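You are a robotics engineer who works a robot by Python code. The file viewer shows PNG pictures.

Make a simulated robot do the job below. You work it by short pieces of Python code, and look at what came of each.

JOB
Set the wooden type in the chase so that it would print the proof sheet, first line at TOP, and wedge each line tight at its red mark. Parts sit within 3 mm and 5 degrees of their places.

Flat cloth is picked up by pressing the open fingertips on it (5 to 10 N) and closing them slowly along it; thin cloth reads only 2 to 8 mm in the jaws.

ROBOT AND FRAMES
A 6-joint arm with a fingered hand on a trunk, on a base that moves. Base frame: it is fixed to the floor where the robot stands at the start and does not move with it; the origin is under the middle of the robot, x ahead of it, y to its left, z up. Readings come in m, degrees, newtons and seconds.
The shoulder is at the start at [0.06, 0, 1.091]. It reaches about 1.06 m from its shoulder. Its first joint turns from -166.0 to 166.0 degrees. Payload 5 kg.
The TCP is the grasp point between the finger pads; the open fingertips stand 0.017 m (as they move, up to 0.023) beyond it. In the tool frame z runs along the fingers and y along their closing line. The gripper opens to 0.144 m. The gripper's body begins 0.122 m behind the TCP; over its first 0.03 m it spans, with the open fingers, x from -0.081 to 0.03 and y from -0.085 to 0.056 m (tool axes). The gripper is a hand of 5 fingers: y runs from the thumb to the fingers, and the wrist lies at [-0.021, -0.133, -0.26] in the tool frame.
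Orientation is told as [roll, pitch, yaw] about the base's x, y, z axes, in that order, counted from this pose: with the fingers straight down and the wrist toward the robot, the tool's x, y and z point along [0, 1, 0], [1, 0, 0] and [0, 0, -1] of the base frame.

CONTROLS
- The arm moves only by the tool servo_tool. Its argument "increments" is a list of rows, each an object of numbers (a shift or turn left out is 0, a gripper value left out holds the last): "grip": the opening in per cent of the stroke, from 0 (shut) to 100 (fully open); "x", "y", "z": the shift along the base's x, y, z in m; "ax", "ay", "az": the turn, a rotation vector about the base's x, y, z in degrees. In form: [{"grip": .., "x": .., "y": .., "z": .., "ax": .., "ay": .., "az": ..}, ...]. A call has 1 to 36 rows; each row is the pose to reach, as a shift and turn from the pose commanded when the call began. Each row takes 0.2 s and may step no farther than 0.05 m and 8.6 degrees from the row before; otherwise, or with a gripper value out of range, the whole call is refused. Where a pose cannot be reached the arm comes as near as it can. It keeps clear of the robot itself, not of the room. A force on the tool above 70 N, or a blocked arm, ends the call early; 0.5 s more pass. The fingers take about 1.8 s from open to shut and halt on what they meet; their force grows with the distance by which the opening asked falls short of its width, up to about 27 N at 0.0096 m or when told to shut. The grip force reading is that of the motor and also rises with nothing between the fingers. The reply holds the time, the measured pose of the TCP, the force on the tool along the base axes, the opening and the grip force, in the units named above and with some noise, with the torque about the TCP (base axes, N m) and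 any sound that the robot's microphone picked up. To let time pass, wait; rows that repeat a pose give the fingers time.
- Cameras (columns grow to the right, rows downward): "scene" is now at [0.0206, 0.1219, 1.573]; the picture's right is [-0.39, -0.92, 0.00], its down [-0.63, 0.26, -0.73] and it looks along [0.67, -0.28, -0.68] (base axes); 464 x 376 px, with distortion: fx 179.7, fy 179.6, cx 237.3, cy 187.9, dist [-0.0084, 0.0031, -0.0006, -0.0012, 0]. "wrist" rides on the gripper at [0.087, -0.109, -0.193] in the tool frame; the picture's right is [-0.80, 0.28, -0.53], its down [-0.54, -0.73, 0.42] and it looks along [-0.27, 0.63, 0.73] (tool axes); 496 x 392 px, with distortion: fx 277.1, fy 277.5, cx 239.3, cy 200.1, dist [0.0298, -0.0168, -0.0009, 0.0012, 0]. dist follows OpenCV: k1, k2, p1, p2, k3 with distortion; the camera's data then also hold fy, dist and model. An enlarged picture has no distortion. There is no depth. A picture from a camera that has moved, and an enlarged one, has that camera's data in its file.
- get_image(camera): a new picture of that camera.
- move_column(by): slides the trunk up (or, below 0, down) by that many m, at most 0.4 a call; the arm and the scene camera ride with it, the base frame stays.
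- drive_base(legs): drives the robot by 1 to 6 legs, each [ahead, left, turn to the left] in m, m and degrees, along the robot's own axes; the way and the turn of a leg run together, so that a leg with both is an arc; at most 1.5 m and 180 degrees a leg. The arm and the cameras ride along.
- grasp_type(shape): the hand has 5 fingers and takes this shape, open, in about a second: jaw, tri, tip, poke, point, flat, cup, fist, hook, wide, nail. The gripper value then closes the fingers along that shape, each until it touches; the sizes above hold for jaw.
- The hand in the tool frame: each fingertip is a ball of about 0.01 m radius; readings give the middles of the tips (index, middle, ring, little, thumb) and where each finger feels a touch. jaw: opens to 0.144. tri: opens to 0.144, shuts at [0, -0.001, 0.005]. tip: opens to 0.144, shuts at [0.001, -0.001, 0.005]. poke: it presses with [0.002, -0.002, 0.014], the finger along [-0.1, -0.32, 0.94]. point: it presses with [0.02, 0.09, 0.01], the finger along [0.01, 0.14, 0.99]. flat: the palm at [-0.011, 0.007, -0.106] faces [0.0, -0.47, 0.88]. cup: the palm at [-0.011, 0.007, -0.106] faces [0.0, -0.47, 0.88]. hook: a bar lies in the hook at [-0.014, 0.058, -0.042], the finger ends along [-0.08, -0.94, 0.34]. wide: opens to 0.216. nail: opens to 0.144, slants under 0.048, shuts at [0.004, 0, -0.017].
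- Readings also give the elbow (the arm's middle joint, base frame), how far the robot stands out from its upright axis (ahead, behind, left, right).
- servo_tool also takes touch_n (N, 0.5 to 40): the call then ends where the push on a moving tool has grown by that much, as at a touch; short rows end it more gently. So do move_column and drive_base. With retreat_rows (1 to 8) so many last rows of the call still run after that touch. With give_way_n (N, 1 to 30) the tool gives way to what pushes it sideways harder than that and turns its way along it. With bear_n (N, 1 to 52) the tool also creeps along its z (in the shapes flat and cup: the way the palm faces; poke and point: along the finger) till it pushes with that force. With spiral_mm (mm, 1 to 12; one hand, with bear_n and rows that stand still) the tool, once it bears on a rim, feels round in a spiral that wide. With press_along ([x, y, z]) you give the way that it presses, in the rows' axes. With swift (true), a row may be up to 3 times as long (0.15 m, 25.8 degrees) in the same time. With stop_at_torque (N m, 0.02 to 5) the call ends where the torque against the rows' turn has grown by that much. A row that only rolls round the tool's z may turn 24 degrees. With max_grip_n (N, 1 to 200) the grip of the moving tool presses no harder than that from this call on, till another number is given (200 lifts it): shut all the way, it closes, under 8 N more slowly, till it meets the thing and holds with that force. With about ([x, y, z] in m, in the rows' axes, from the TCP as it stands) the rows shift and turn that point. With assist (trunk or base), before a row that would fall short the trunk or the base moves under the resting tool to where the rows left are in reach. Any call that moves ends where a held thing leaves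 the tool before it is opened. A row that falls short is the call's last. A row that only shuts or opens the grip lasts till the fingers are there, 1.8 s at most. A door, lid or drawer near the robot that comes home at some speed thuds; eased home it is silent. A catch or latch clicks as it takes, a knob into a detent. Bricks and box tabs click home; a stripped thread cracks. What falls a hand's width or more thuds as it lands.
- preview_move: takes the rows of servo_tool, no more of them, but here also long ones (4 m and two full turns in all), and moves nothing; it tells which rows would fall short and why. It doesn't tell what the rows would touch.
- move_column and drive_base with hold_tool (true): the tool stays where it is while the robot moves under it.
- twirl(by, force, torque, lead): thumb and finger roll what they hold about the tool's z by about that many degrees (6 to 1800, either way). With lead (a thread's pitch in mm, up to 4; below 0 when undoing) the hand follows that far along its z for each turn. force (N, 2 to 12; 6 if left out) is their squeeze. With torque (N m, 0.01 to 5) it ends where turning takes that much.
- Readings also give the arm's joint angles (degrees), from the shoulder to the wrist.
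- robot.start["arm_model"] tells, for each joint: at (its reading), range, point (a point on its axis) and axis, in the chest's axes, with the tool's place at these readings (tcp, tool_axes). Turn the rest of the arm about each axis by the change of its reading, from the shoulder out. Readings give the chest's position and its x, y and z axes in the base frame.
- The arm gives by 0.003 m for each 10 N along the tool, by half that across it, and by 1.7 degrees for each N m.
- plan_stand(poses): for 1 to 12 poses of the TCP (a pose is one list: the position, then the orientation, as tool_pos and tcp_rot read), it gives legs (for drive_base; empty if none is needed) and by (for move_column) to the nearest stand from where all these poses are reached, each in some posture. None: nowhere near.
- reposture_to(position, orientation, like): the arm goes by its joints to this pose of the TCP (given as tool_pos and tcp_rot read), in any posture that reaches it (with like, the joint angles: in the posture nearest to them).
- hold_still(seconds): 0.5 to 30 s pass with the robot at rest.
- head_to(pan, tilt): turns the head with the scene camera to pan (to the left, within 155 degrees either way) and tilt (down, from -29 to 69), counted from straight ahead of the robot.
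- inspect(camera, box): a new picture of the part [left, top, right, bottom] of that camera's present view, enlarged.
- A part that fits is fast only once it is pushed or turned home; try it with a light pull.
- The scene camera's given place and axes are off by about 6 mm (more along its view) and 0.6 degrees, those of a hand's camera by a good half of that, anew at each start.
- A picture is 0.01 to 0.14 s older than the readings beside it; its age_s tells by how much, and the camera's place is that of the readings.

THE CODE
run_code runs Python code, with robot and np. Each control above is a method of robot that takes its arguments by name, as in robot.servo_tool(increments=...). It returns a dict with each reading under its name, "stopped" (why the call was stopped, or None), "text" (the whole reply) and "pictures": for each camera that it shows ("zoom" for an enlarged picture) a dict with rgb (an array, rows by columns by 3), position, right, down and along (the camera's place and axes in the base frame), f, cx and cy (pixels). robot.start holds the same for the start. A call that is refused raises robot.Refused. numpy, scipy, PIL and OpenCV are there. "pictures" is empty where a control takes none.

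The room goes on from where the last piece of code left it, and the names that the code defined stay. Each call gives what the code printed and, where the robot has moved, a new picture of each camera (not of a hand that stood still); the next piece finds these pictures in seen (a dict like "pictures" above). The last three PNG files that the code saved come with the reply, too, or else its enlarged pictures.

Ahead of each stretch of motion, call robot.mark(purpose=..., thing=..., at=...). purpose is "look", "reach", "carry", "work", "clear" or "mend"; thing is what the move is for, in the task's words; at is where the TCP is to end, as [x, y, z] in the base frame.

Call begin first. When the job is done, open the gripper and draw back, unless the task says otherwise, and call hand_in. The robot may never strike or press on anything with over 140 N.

Request:
begin()

```text
The code runs in /workdir/runs/start0.
time: 0.0
tool_pos: [0.4256, -0.2537, 1.1387]
tcp_rot: [0.0, 0.0, 0.0]
contact_force: [-0.1, 0.9, -0.1]
wrist_torque: [0.04, 0.02, -0.01]
grip_width: 0.1437
finger_force: 0.1
shape: jaw
fingertips: [[0.0096, 0.0811, 0.0054], [-0.0156, 0.0819, 0.0061], [-0.0386, 0.0825, 0.0003], [-0.0612, 0.0795, -0.0258], [0.0, -0.0832, 0.002]]
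joint angles: [49.9, -14.2, 0.0, 115.8, 14.8, 67.1, -81.3]
elbow: [0.0291, 0.036, 1.4437]
trunk travel left (down, up): [-0.5, 0.09]
robot x, y, heading: [0.0002, 0.0001, -0.1]
stands out: [0.534, 0.319, 0.319, 0.344]
chest position: [-0.0003, 0.0005, 1.0904]
chest axes: [[1.0, 0.0, -0.0002], [0.0, 1.0, 0.0001], [0.0002, -0.0001, 1.0]]
head pan, tilt: [-22.7, 43.0]
at 0 s; pictures: scene, wrist
```

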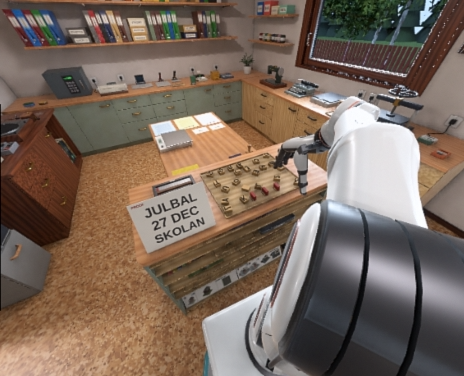

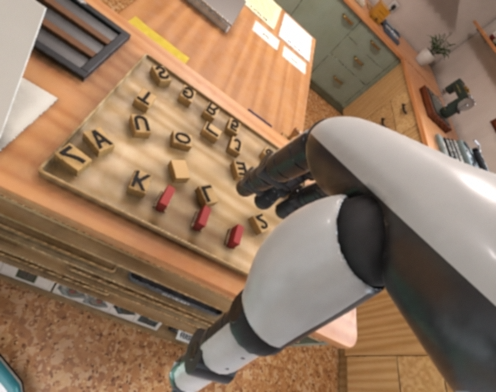

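```python
import json
print({k:(v if k!='pictures' else None) for k,v in robot.start.items()})
from PIL import Image
def save(im,name,s=1):
    a=Image.fromarray(np.asarray(im).astype(np.uint8))
    if s!=1: a=a.resize((int(a.width*s),int(a.height*s)),Image.LANCZOS)
    a.save(name)
r=robot.inspect(camera='scene',box=[115,130,315,270])
z=r['pictures']['zoom']; print({k:v for k,v in z.items() if k!='rgb'}, z['rgb'].shape)
save(z['rgb'],'a.png')
r=robot.inspect(camera='scene',box=[195,140,305,220])
z=r['pictures']['zoom']; save(z['rgb'],'b.png')
r=robot.inspect(camera='scene',box=[140,160,215,220])
z=r['pictures']['zoom']; save(z['rgb'],'c.png')
```

```text
{'stopped': None, 'text': 'time: 0.0\ntool_pos: [0.4256, -0.2537, 1.1387]\ntcp_rot: [0.0, 0.0, 0.0]\ncontact_force: [-0.1, 0.9, -0.1]\nwrist_torque: [0.04, 0.02, -0.01]\ngrip_width: 0.1437\nfinger_force: 0.1\nshape: jaw\nfingertips: [[0.0096, 0.0811, 0.0054], [-0.0156, 0.0819, 0.0061], [-0.0386, 0.0825, 0.0003], [-0.0612, 0.0795, -0.0258], [0.0, -0.0832, 0.002]]\njoint angles: [49.9, -14.2, 0.0, 115.8, 14.8, 67.1, -81.3]\nelbow: [0.0291, 0.036, 1.4437]\ntrunk travel left (down, up): [-0.5, 0.09]\nrobot x, y, heading: [0.0002, 0.0001, -0.1]\nstands out: [0.534, 0.319, 0.319, 0.344]\nchest position: [-0.0003, 0.0005, 1.0904]\nchest axes: [[1.0, 0.0, -0.0002], [0.0, 1.0, 0.0001], [0.0002, -0.0001, 1.0]]\nhead pan, tilt: [-22.7, 43.0]', 'time': 0.0, 'tool_pos': [0.4256, -0.2537, 1.1387], 'tcp_rot': [0.0, 0.0, 0.0], 'contact_force': [-0.1, 0.9, -0.1], 'wrist_torque': [0.04, 0.02, -0.01], 'grip_width': 0.1437, 'finger_force': 0.1, 'shape': 'jaw', 'fingertips': [[0.0096, 0.0811, 0.0054], [-0.0156, 0.0819, 0.0061], [-0.0386, 0.0825, 0.0003], [-0.0612, 0.0795, -0.0258], [0.0, -0.0832, 0.002]], 'joint angles': [49.9, -14.2, 0.0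, 115.8, 14.8, 67.1, -81.3], 'elbow': [0.0291, 0.036, 1.4437], 'trunk travel left (down, up)': [-0.5, 0.09], 'robot x, y, heading': [0.0002, 0.0001, -0.1], 'stands out': [0.534, 0.319, 0.319, 0.344], 'chest position': [-0.0003, 0.0005, 1.0904], 'chest axes': [[1.0, 0.0, -0.0002], [0.0, 1.0, 0.0001], [0.0002, -0.0001, 1.0]], 'head pan, tilt': [-22.7, 43.0], 'pictures': None, 'arm_model': {'at': [49.87, -14.17, 0.0, 115.85, 14.81, 67.13, -81.3], 'range': [[-164.0, 164.0], [-84.0, 118.0], [0.0, 0.0], [2.0, 147.0], [-164.0, 164.0], [-164.0, 164.0], [-172.0, 172.0]], 'point': [[0.0598, 0.0001, -0.1714], [0.0598, 0.0001, 0.0003], [0.043, 0.02, 0.1031], [0.0283, 0.0374, 0.3528], [0.1163, -0.067, 0.3646], [0.2924, -0.2759, 0.3082], [0.3345, -0.2759, 0.2523]], 'axis': [[0.0002, -0.0001, -1.0], [0.7646, 0.6445, 0.0001], [0.0, 0.0, 0.0], [0.7646, 0.6445, 0.0001], [0.6312, -0.7488, -0.2022], [0.9846, 0.1308, 0.1158], [0.6019, -0.0002, -0.7986]], 'slides': [False, False, False, False, False, False, False], 'tcp': [0.4258, -0.2546, 0.048], 'tool_axes': [[0.0002, 1.0, -0.0002], [1.0, -0.0002, 0.0001], [0.0001, -0.0002, -1.0]]}}
{'position': array([0.0206, 0.1219, 1.573 ]), 'right': array([-0.3867, -0.9222,  0.    ]), 'down': array([-0.6293,  0.2639, -0.731 ]), 'along': array([ 0.6741, -0.2826, -0.6824]), 'f': 415.5, 'cx': 283.3, 'cy': 161.7, 'age_s': 0.107} (380, 464, 3)
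at 0 s; pictures: a.png, b.png, c.png
```

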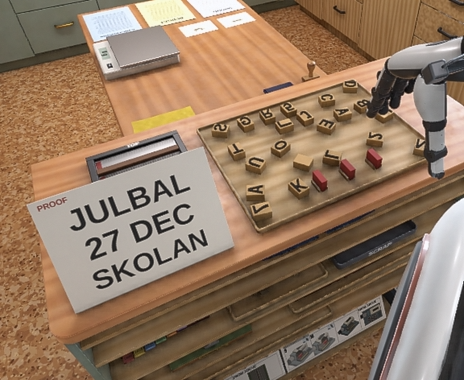

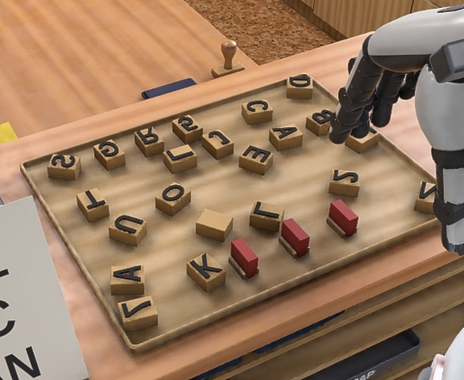

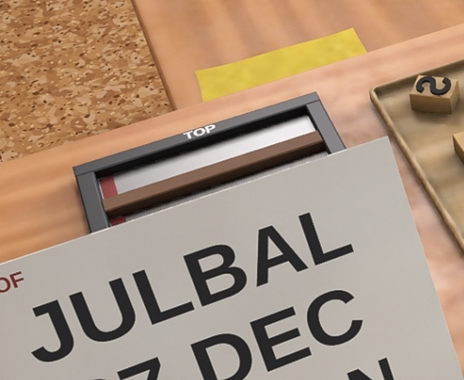

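```python
r=robot.inspect(camera='wrist',box=[0,0,160,130])
z=r['pictures']['zoom']; print({k:v for k,v in z.items() if k!='rgb'}, z['rgb'].shape)
save(z['rgb'],'a.png',1.5)
r=robot.inspect(camera='wrist',box=[30,40,290,270])
z=r['pictures']['zoom']; save(z['rgb'],'b.png',2)
r=robot.inspect(camera='scene',box=[180,220,310,320])
z=r['pictures']['zoom']; save(z['rgb'],'c.png',2)
for c in ['scene','wrist']:
    print({k:v for k,v in robot.start['pictures'][c].items() if k!='rgb'})
```

```text
{'position': array([ 0.3151, -0.1682,  1.3314]), 'right': array([ 0.2846, -0.7957,  0.5347]), 'down': array([-0.7258, -0.5432, -0.422 ]), 'along': array([ 0.6263, -0.2679, -0.7321]), 'f': 836.8, 'cx': 724.6, 'cy': 596.1, 'age_s': 0.108} (388, 496, 3)
{'position': array([0.0206, 0.1219, 1.573 ]), 'right': array([-0.3867, -0.9222,  0.    ]), 'down': array([-0.6293,  0.2639, -0.731 ]), 'along': array([ 0.6741, -0.2826, -0.6824]), 'f': 179.7, 'cx': 237.3, 'cy': 187.9, 'fy': 179.6, 'dist': array([-0.0084,  0.0031, -0.0006, -0.0012,  0.    ]), 'model': 'radial', 'age_s': 0.107}
{'position': array([ 0.3151, -0.1682,  1.3314]), 'right': array([ 0.2846, -0.7957,  0.5347]), 'down': array([-0.7258, -0.5432, -0.422 ]), 'along': array([ 0.6263, -0.2679, -0.7321]), 'f': 277.1, 'cx': 239.3, 'cy': 200.1, 'fy': 277.5, 'dist': array([ 0.0298, -0.0168, -0.0009,  0.0012,  0.    ]), 'model': 'radial', 'age_s': 0.108}
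at 0 s; pictures: a.png, b.png, c.png
```

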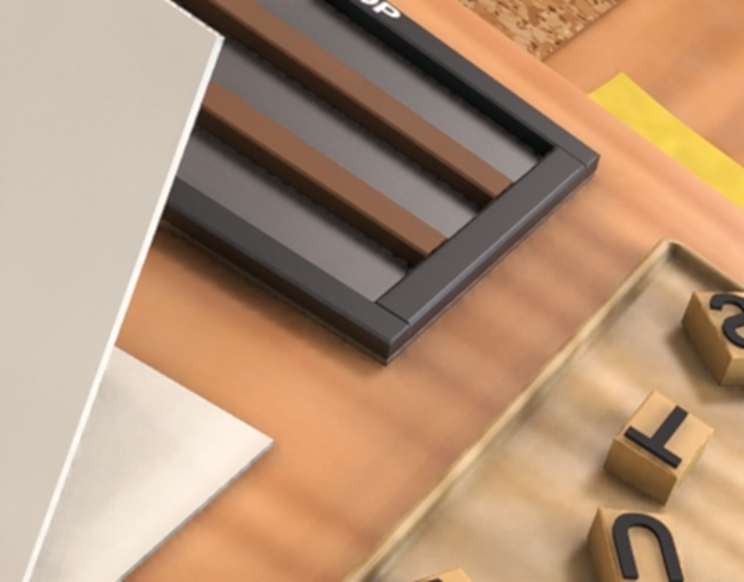

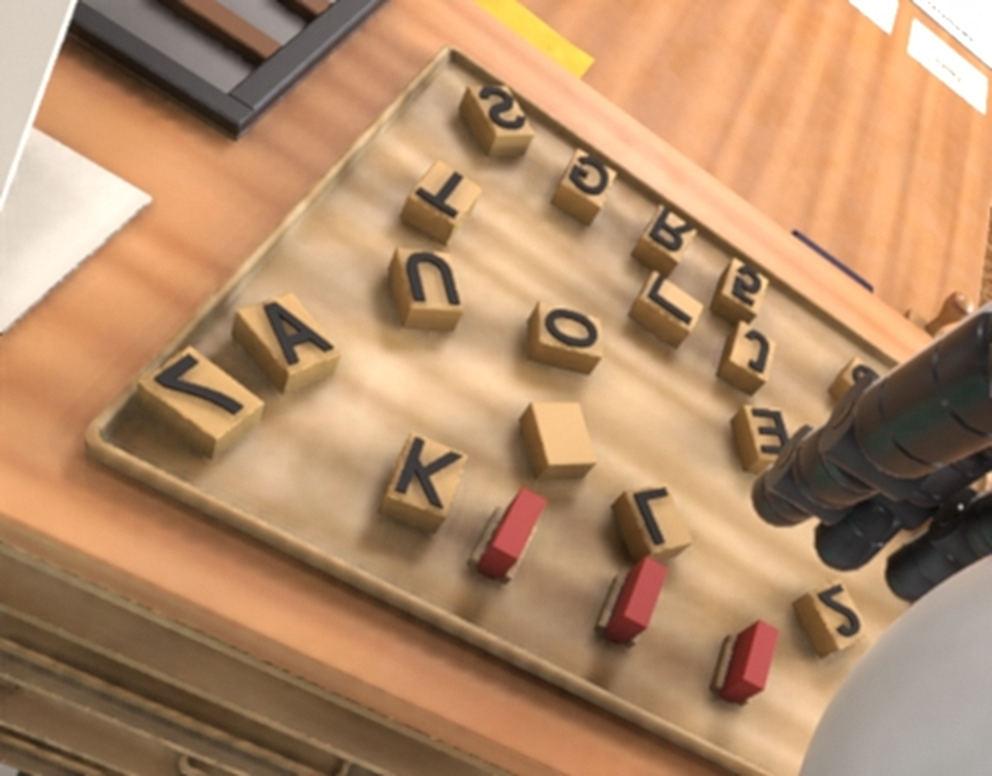

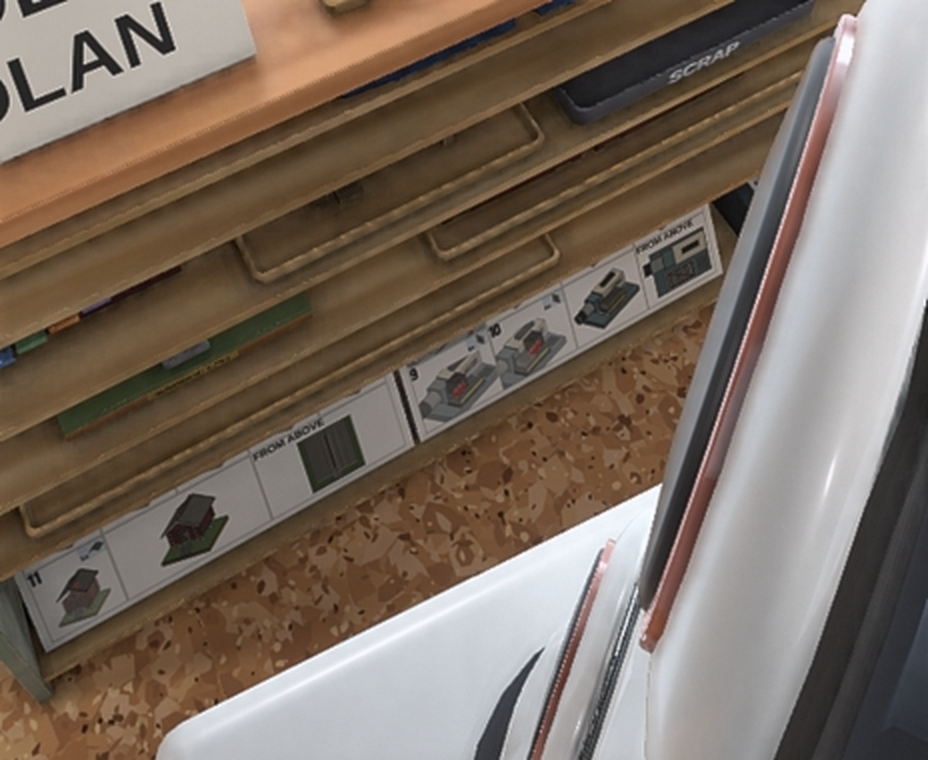

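```python
import time, cv2
from scipy.spatial.transform import Rotation as Rot
def proj(c,P):
    P=np.asarray(P,float); d=P-np.asarray(c['position'])
    R=np.array([c['right'],c['down'],c['along']],float)
    q=d@R.T
    x=q[...,0]/q[...,2]; y=q[...,1]/q[...,2]
    if 'dist' in c and c['dist'] is not None:
        k1,k2,p1,p2,k3=c['dist']; r2=x*x+y*y; s=1+k1*r2+k2*r2*r2+k3*r2**3
        x,y=x*s+2*p1*x*y+p2*(r2+2*x*x), y*s+p1*(r2+2*y*y)+2*p2*x*y
    return np.stack([c['cx']+c['f']*x,c['cy']+c.get('fy',c['f'])*y],-1)
def ray(c,uv):
    uv=np.asarray(uv,float)
    x=(uv[0]-c['cx'])/c['f']; y=(uv[1]-c['cy'])/c.get('fy',c['f'])
    if 'dist' in c and c['dist'] is not None:
        K=np.eye(3); p=cv2.undistortPoints(np.array([[[x,y]]]),K,np.array(c['dist'],float))[0,0]; x,y=p
    d=x*np.asarray(c['right'])+y*np.asarray(c['down'])+np.asarray(c['along'])
    return np.asarray(c['position'],float),d/np.linalg.norm(d)
def onz(c,uv,z):
    o,d=ray(c,uv); return o+d*(z-o[2])/d[2]
def tri(obs):
    A=np.zeros((3,3));b=np.zeros(3)
    rs=[ray(c,uv) for c,uv in obs]
    for o,d in rs:
        M=np.eye(3)-np.outer(d,d);A+=M;b+=M@o
    P=np.linalg.solve(A,b)
    return P,[float(np.linalg.norm(np.cross(P-o,d))) for o,d in rs]
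def zoom(cam,box):
    return robot.inspect(camera=cam,box=[int(b) for b in box])['pictures']['zoom']
S0=robot.start['pictures']['scene'];W0=robot.start['pictures']['wrist']
t=time.time()
zs=zoom('scene',[165,155,242,217]); zw=zoom('wrist',[70,15,200,118])
print(time.time()-t)
save(zs['rgb'],'a.png',2);save(zw['rgb'],'b.png',2)
print(zs['rgb'].shape,zw['rgb'].shape)
```

```text
1.5092918872833252
(380, 464, 3) (388, 496, 3)
at 0 s; pictures: a.png, b.png
```

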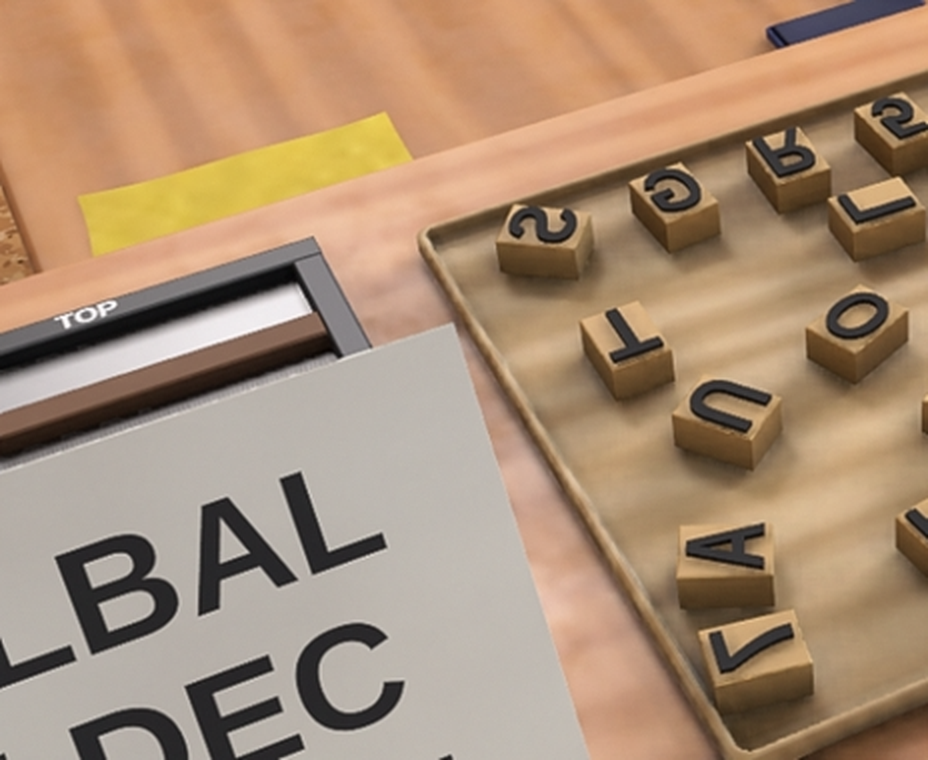

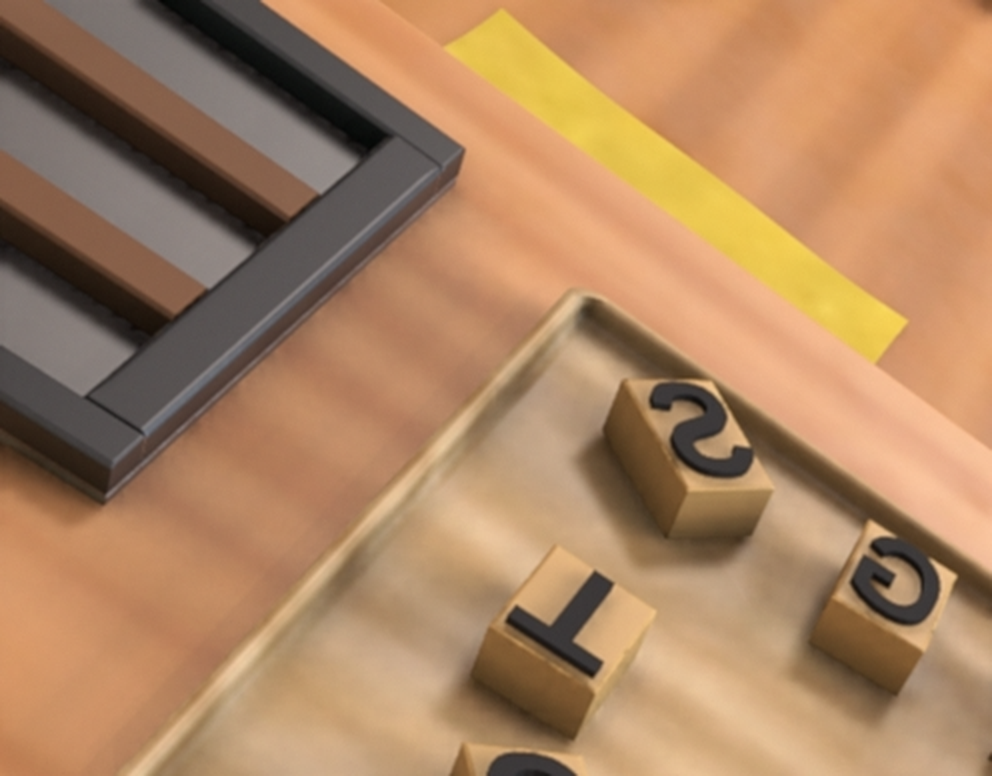

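```python
np.set_printoptions(precision=4,suppress=True,linewidth=160)
def T2(a,b): 
    P,e=tri([(zs,(np.array(a)+.5)/2-.5),(zw,(np.array(b)+.5)/2-.5)]); return P,np.round(e,4)
print('chase corner top',T2((315,237),(464,150)))
print('tray corner',T2((424,232),(577,291)))
print('T top corners',T2((580,319),(489,622)),T2((638,301),(555,546)),T2((672,350),(655,611)),T2((613,369),(590,690)))
print('T bottom',T2((617,402),(575,737)))
print('T top corners alt')
print('S',T2((511,204),(624,380)),T2((593,208),(711,379)),T2((579,247),(773,488)),T2((496,242),(686,488)))
print('G',T2((629,178),(826,602)),T2((685,162),(870,521)),T2((718,202),(957,577)),T2((663,220),(921,651)))
```

```text
chase corner top (array([0.8905, 0.0521, 0.9097]), array([0.0003, 0.0003]))
tray corner (array([0.8671, 0.0029, 0.9136]), array([0.0013, 0.0013]))
T top corners (array([ 0.7389, -0.044 ,  0.9294]), array([0.0138, 0.0138])) (array([ 0.711 , -0.0595,  0.9717]), array([0.0011, 0.0011])) (array([ 0.7364, -0.0775,  0.9332]), array([0.0118, 0.0118])) (array([ 0.7818, -0.0628,  0.8715]), array([0.0018, 0.0018]))
T bottom (array([ 0.7848, -0.0635,  0.848 ]), array([0.0009, 0.0009]))
T top corners alt
S (array([ 0.8161, -0.0325,  0.9478]), array([0.0085, 0.0085])) (array([ 0.7768, -0.0598,  0.98  ]), array([0.0033, 0.0033])) (array([ 0.8544, -0.0689,  0.9007]), array([0.0061, 0.0061])) (array([ 0.9009, -0.0384,  0.8612]), array([0.0081, 0.0081]))
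G (array([ 0.8421, -0.0993,  0.9169]), array([0.0158, 0.0158])) (array([ 0.7852, -0.1074,  0.9776]), array([0.0035, 0.0035])) (array([ 0.8113, -0.1288,  0.9452]), array([0.0089, 0.0089])) (array([ 0.8964, -0.1259,  0.8608]), array([0.0012, 0.0012]))
at 0 s; pictures: none, as the robot has not moved
```

```python
def tiles(cam,box,zf=5.5,ov=0.25):
    W,H=(464,376) if cam=='scene' else (496,392)
    w,h=int(W/zf),int(H/zf)
    l,t,r,b=[int(round(v)) for v in box]
    l=max(l,0);t=max(t,0);r=min(r,W);b=min(b,H)
    nx=max(1,int(np.ceil((r-l-w)/(w*(1-ov))))+1); ny=max(1,int(np.ceil((b-t-h)/(h*(1-ov))))+1)
    xs=np.linspace(l,r-w,nx) if nx>1 else [(l+r-w)/2]
    ys=np.linspace(t,b-h,ny) if ny>1 else [(t+b-h)/2]
    out=[]
    for y in ys:
        for x in xs:
            x=int(np.clip(x,0,W-w));y=int(np.clip(y,0,H-h))
            out.append(zoom(cam,[x,y,x+w,y+h]))
    return out
def ortho(cs,z,xr,yr,res=0.0005,grid=None):
    # picture: up = +x, left = +y
    xs=np.arange(xr[1],xr[0],-res); ys=np.arange(yr[1],yr[0],-res)
    X,Y=np.meshgrid(xs,ys,indexing='ij'); P=np.stack([X,Y,np.full_like(X,z)],-1)
    acc=np.zeros(X.shape+(3,));wt=np.zeros(X.shape)
    for c in cs:
        uv=proj(c,P).astype(np.float32); H,W=c['rgb'].shape[:2]
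        w=np.minimum(np.minimum(uv[...,0],W-1-uv[...,0]),np.minimum(uv[...,1],H-1-uv[...,1])).clip(0,None)
        if w.max()<=0: continue
        im=cv2.remap(np.asarray(c['rgb']).astype(np.float32),uv[...,0],uv[...,1],cv2.INTER_CUBIC)
        acc+=im*w[...,None];wt+=w
    im=(acc/np.maximum(wt,1e-6)[...,None]).clip(0,255).astype(np.uint8).copy()
    if grid:
        for x in np.arange(np.ceil(xr[0]/grid)*grid,xr[1],grid):
            r=int(round((xr[1]-x)/res)); cv2.line(im,(0,r),(12,r),(0,255,255),1); cv2.putText(im,'%.3f'%x,(14,r+4),0,0.4,(0,255,255),1)
        for y in np.arange(np.ceil(yr[0]/grid)*grid,yr[1],grid):
            c_=int(round((yr[1]-y)/res)); cv2.line(im,(c_,0),(c_,12),(0,255,255),1); cv2.putText(im,'%.3f'%y,(c_-20,24),0,0.4,(0,255,255),1)
    return im
t=time.time()
TS0=tiles('scene',[120,135,330,265]); TW0=tiles('wrist',[0,0,360,330],zf=4)
print(time.time()-t,len(TS0),len(TW0))
a=ortho(TS0,0.91,(0.5,0.95),(-0.55,0.35),0.0006,0.05); b=ortho(TW0,0.91,(0.5,0.95),(-0.55,0.35),0.0006,0.05)
save(a,'a.png');save(b,'b.png')
```

```text
18.91334581375122 9 20
at 0 s; pictures: a.png, b.png
```

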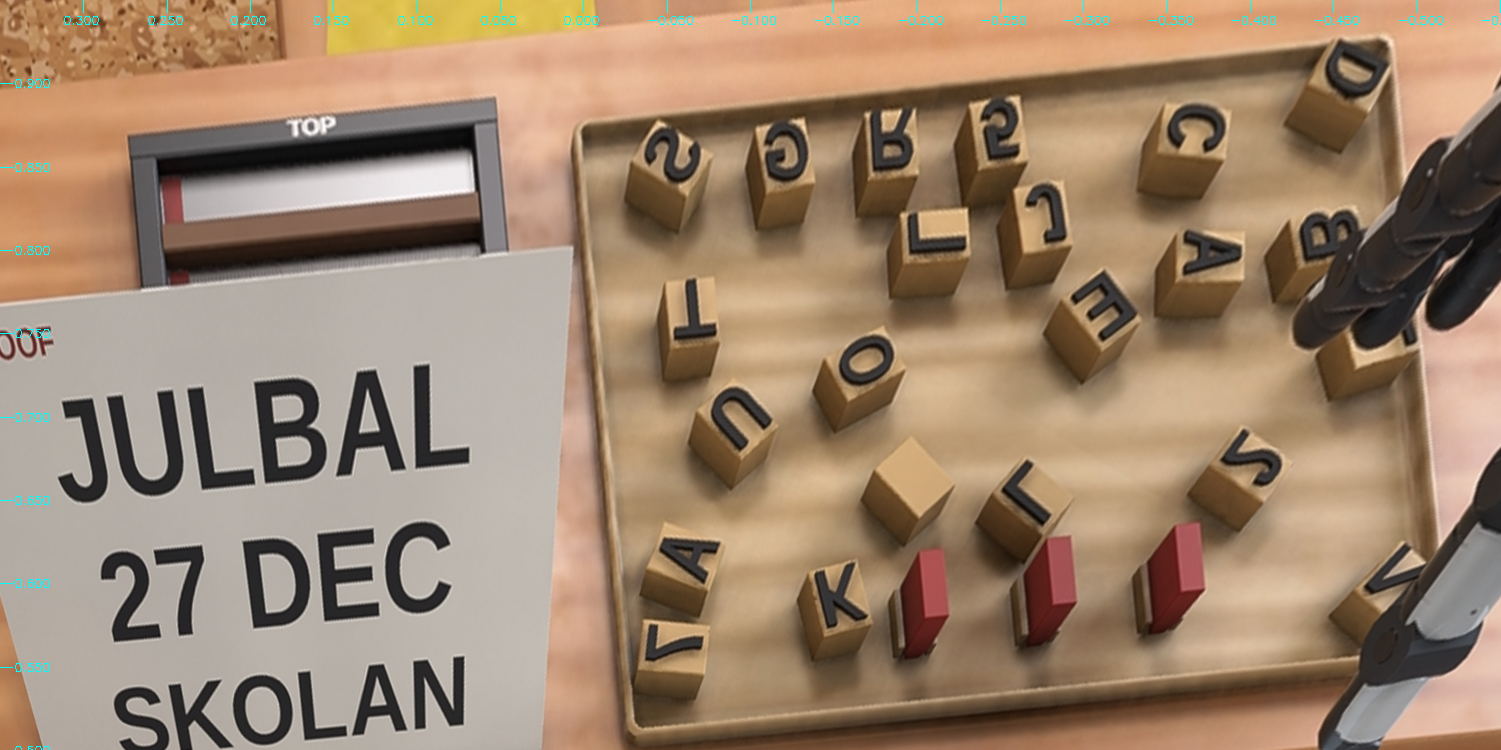

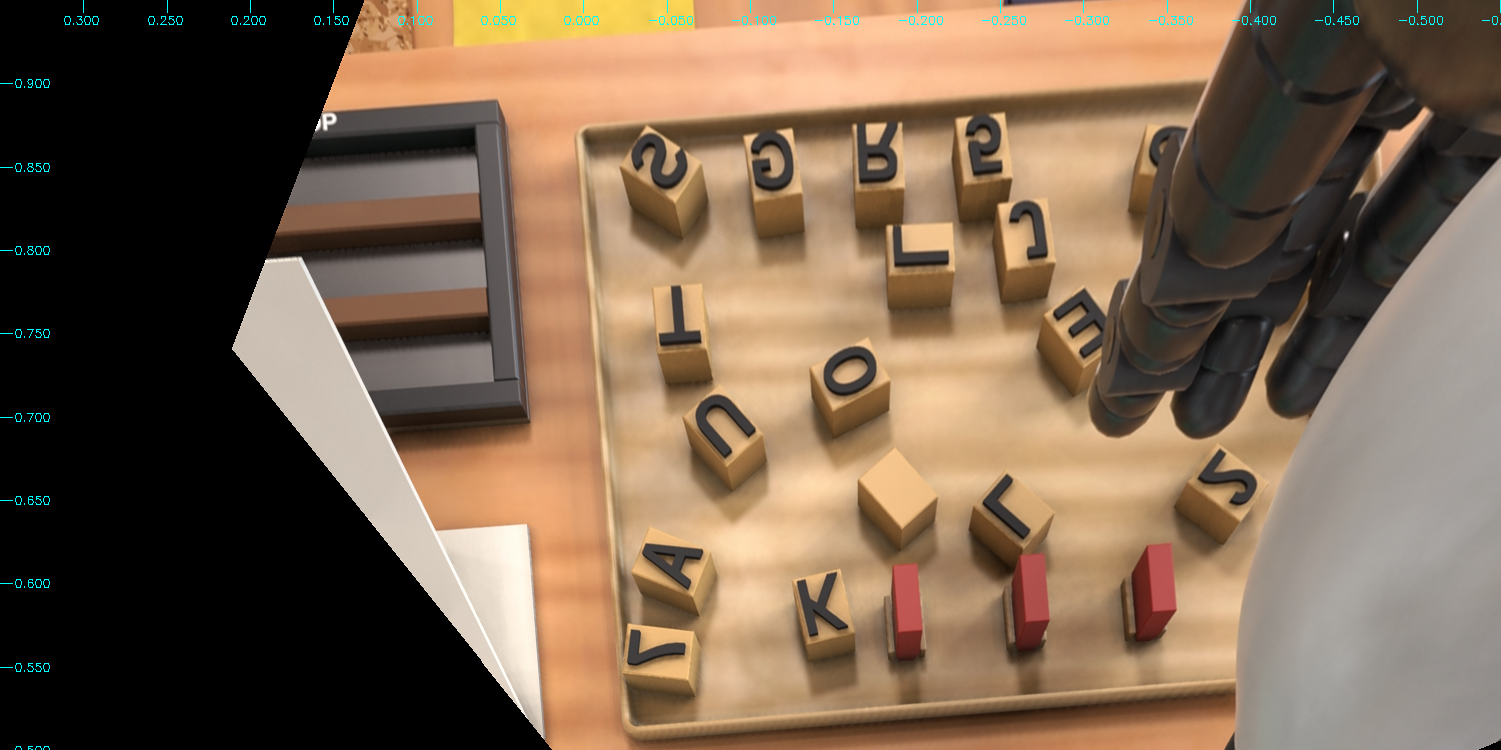

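```python
def gridimg(c,s=2,step=50):
    im=cv2.resize(np.asarray(c['rgb']).astype(np.uint8),None,fx=s,fy=s,interpolation=cv2.INTER_CUBIC)
    return im
def U(p,s=2): return (np.array(p,float)+.5)/s-.5
zA=zoom('wrist',[125,150,208,216]); zB=zoom('wrist',[180,195,263,261]); zC=zoom('wrist',[45,18,135,89])
save(gridimg(zA),'a.png');save(gridimg(zB),'b.png');save(gridimg(zC),'c.png')
def opx(c_,r_,z,xr=(0.5,0.95),yr=(-0.55,0.35),res=0.0006): return np.array([xr[1]-r_*res,yr[1]-c_*res,z])
def tri_o(ps,pw):
    return tri([(S0,proj(S0,opx(*ps,0.91))),(W0,proj(W0,opx(*pw,0.91)))])
print('proof top right',tri_o((572,247),(301,258)))
print('chase corner',tri_o((497,98),(497,100)))
print('tray corner',tri_o((628,735),(627,730)))
print('blank top',tri_o((910,436),(895,448)),tri_o((954,486),(937,495)),tri_o((915,516),(902,524)),tri_o((872,466),(859,477)))
print('blank bottom',tri_o((904,544),(901,549)))
print('wedge top',tri_o((918,550),(893,565)),tri_o((948,614),(923,624)))
```

```text
proof top right (array([0.6052, 0.0358, 1.0768]), [2.261233913373921e-05, 2.2612339133713804e-05])
chase corner (array([0.8905, 0.0519, 0.91  ]), [0.00034667685049466517, 0.00034667685049452233])
tray corner (array([ 0.5111, -0.0266,  0.9091]), [0.001307397078203847, 0.0013073970782039083])
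blank top (array([ 0.6649, -0.1857,  0.9311]), [0.0015801786066192145, 0.0015801786066192633]) (array([ 0.6338, -0.2094,  0.9348]), [0.0005351375900826478, 0.0005351375900825095]) (array([ 0.6223, -0.19  ,  0.9285]), [0.0006039630032342513, 0.0006039630032342328]) (array([ 0.6508, -0.1651,  0.9279]), [0.0014558096456794014, 0.0014558096456796254])
blank bottom (array([ 0.618, -0.19 ,  0.915]), [0.0008302445322332646, 0.0008302445322332868])
wedge top (array([ 0.5878, -0.184 ,  0.9444]), [0.0008286398601286234, 0.0008286398601286871]) (array([ 0.5539, -0.2012,  0.9438]), [0.0007928835662123283, 0.0007928835662124133])
at 0 s; pictures: a.png, b.png, c.png
```

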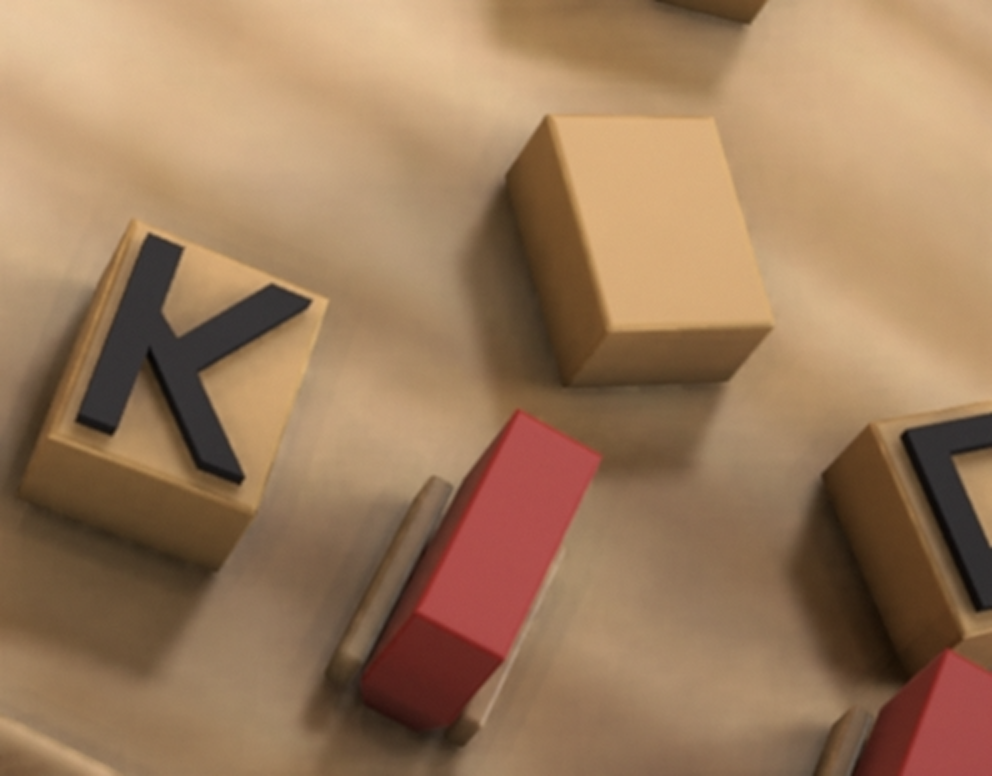

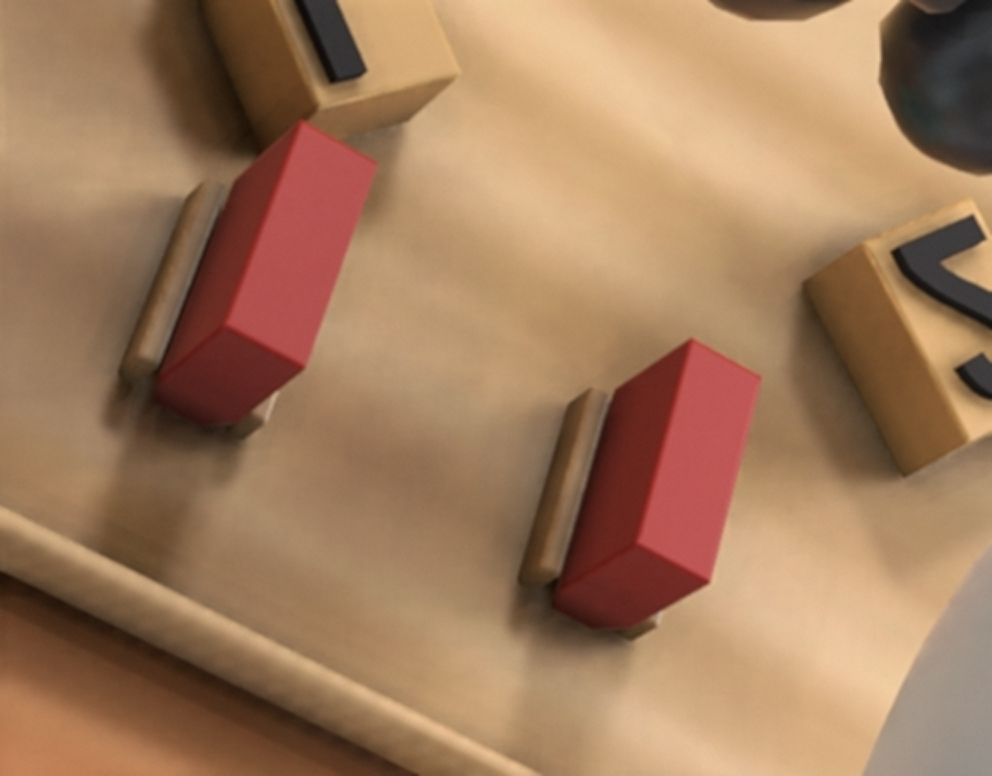

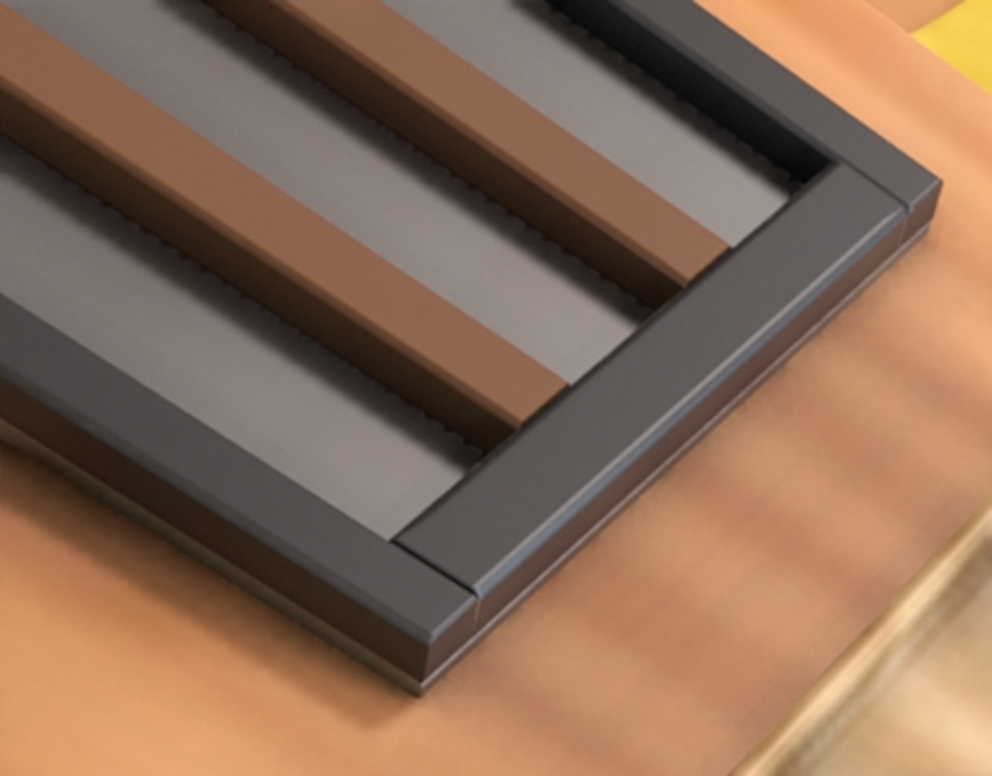

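```python
def hgt(c,top,bot,zt):
    P=onz(c,U(top),zt); o,d=ray(c,U(bot))
    # nearest point of ray to the vertical through P
    t=np.dot(P[:2]-o[:2],d[:2])/np.dot(d[:2],d[:2]); Q=o+t*d
    return round(zt-Q[2],4), round(float(np.linalg.norm(Q[:2]-P[:2])),4)
zt=0.929
Ps=[onz(zA,U(p),zt) for p in [(548,115),(713,116),(774,325),(608,329)]]
print(np.array(Ps),[np.linalg.norm(Ps[i]-Ps[(i+1)%4]) for i in range(4)])
print(hgt(zA,(548,115),(506,178),zt),hgt(zA,(608,329),(563,386),zt),hgt(zA,(774,325),(729,380),zt))
Ps=[onz(zA,U(p),zt) for p in [(134,218),(329,298),(254,513),(47,437)]]
print('K',np.array(Ps),[np.linalg.norm(Ps[i]-Ps[(i+1)%4]) for i in range(4)])
print(hgt(zA,(254,513),(218,571),zt),hgt(zA,(47,437),(20,494),zt))
zt=0.945
Ps=[onz(zA,U(p),zt) for p in [(518,409),(601,457),(503,657),(416,613)]]
print('W',np.array(Ps),[np.linalg.norm(Ps[i]-Ps[(i+1)%4]) for i in range(4)])
for zz in [0.915,0.91,0.907,0.905,0.9]: print(zz,onz(zA,U((361,692)),zz),onz(zA,U((418,728)),zz))
zt=0.912
for n,p in dict(outFR=(943,181),outNR=(431,641),inFR=(835,161),inNR=(392,541),r1f=(733,247),r1n=(687,285),r2f=(569,384),r2n=(521,425),r1fL=(380,0),r1nL=(250,0),r2fL=(0,0),r2nL=(0,75)).items():
    print(n,onz(zC,U(p),zt))
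print(hgt(zC,(431,641),(421,697),zt),hgt(zC,(431,641),(425,680),zt))
```

```text
[[ 0.6469 -0.1648  0.929 ]
 [ 0.6657 -0.1856  0.929 ]
 [ 0.6373 -0.2105  0.929 ]
 [ 0.6189 -0.1895  0.929 ]] [np.float64(0.0281043456820311), np.float64(0.03774792547916308), np.float64(0.02789954763631282), np.float64(0.03734492311803284)]
(np.float64(0.0188), 0.0) (np.float64(0.0185), 0.0002) (np.float64(0.018), 0.0002)
K [[ 0.5895 -0.127   0.929 ]
 [ 0.596  -0.1543  0.929 ]
 [ 0.5593 -0.1628  0.929 ]
 [ 0.5525 -0.1355  0.929 ]] [np.float64(0.028137062620201925), np.float64(0.03768047959965366), np.float64(0.028126012898024643), np.float64(0.03803296774072625)]
(np.float64(0.0183), 0.0002) (np.float64(0.0167), 0.0004)
W [[ 0.5864 -0.1841  0.945 ]
 [ 0.5872 -0.1973  0.945 ]
 [ 0.551  -0.2     0.945 ]
 [ 0.5497 -0.1873  0.945 ]] [np.float64(0.013178672789683068), np.float64(0.036348107436133065), np.float64(0.012783419632324327), np.float64(0.03689094827006056)]
0.915 [ 0.5523 -0.1882  0.915 ] [ 0.5521 -0.1975  0.915 ]
0.91 [ 0.5551 -0.1885  0.91  ] [ 0.5549 -0.1979  0.91  ]
0.907 [ 0.5568 -0.1886  0.907 ] [ 0.5566 -0.1981  0.907 ]
0.905 [ 0.558  -0.1887  0.905 ] [ 0.5578 -0.1982  0.905 ]
0.9 [ 0.5608 -0.189   0.9   ] [ 0.5606 -0.1986  0.9   ]
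outFR [0.8878 0.0508 0.912 ]
outNR [0.7066 0.0367 0.912 ]
inFR [0.8717 0.0645 0.912 ]
inNR [0.7199 0.0524 0.912 ]
r1f [0.8323 0.0615 0.912 ]
r1n [0.8158 0.0604 0.912 ]
r2f [0.7756 0.0574 0.912 ]
r2n [0.7601 0.0562 0.912 ]
r1fL [0.8278 0.1275 0.912 ]
r1nL [0.8066 0.1369 0.912 ]
r2fL [0.7691 0.1537 0.912 ]
r2nL [0.7547 0.1431 0.912 ]
(np.float64(0.0124), 0.0) (np.float64(0.0086), 0.0001)
at 0 s; pictures: none, as the robot has not moved
```

```python
p=proj(S0,[0.83,0.24,0.91]);print(p)
z1=zoom('scene',[p[0]-20,p[1]-18,p[0]+24,p[1]+18]); save(gridimg(z1),'a.png'); print(z1['f'])
save(ortho(TS0,0.91,(0.76,0.91),(0.02,0.30),0.0002,0.02),'b.png')
z2=zoom('scene',[190,270,310,376]); save(gridimg(z2),'c.png')
```

```text
[158.7011 189.0823]
1893.5
at 0 s; pictures: a.png, b.png, c.png
```

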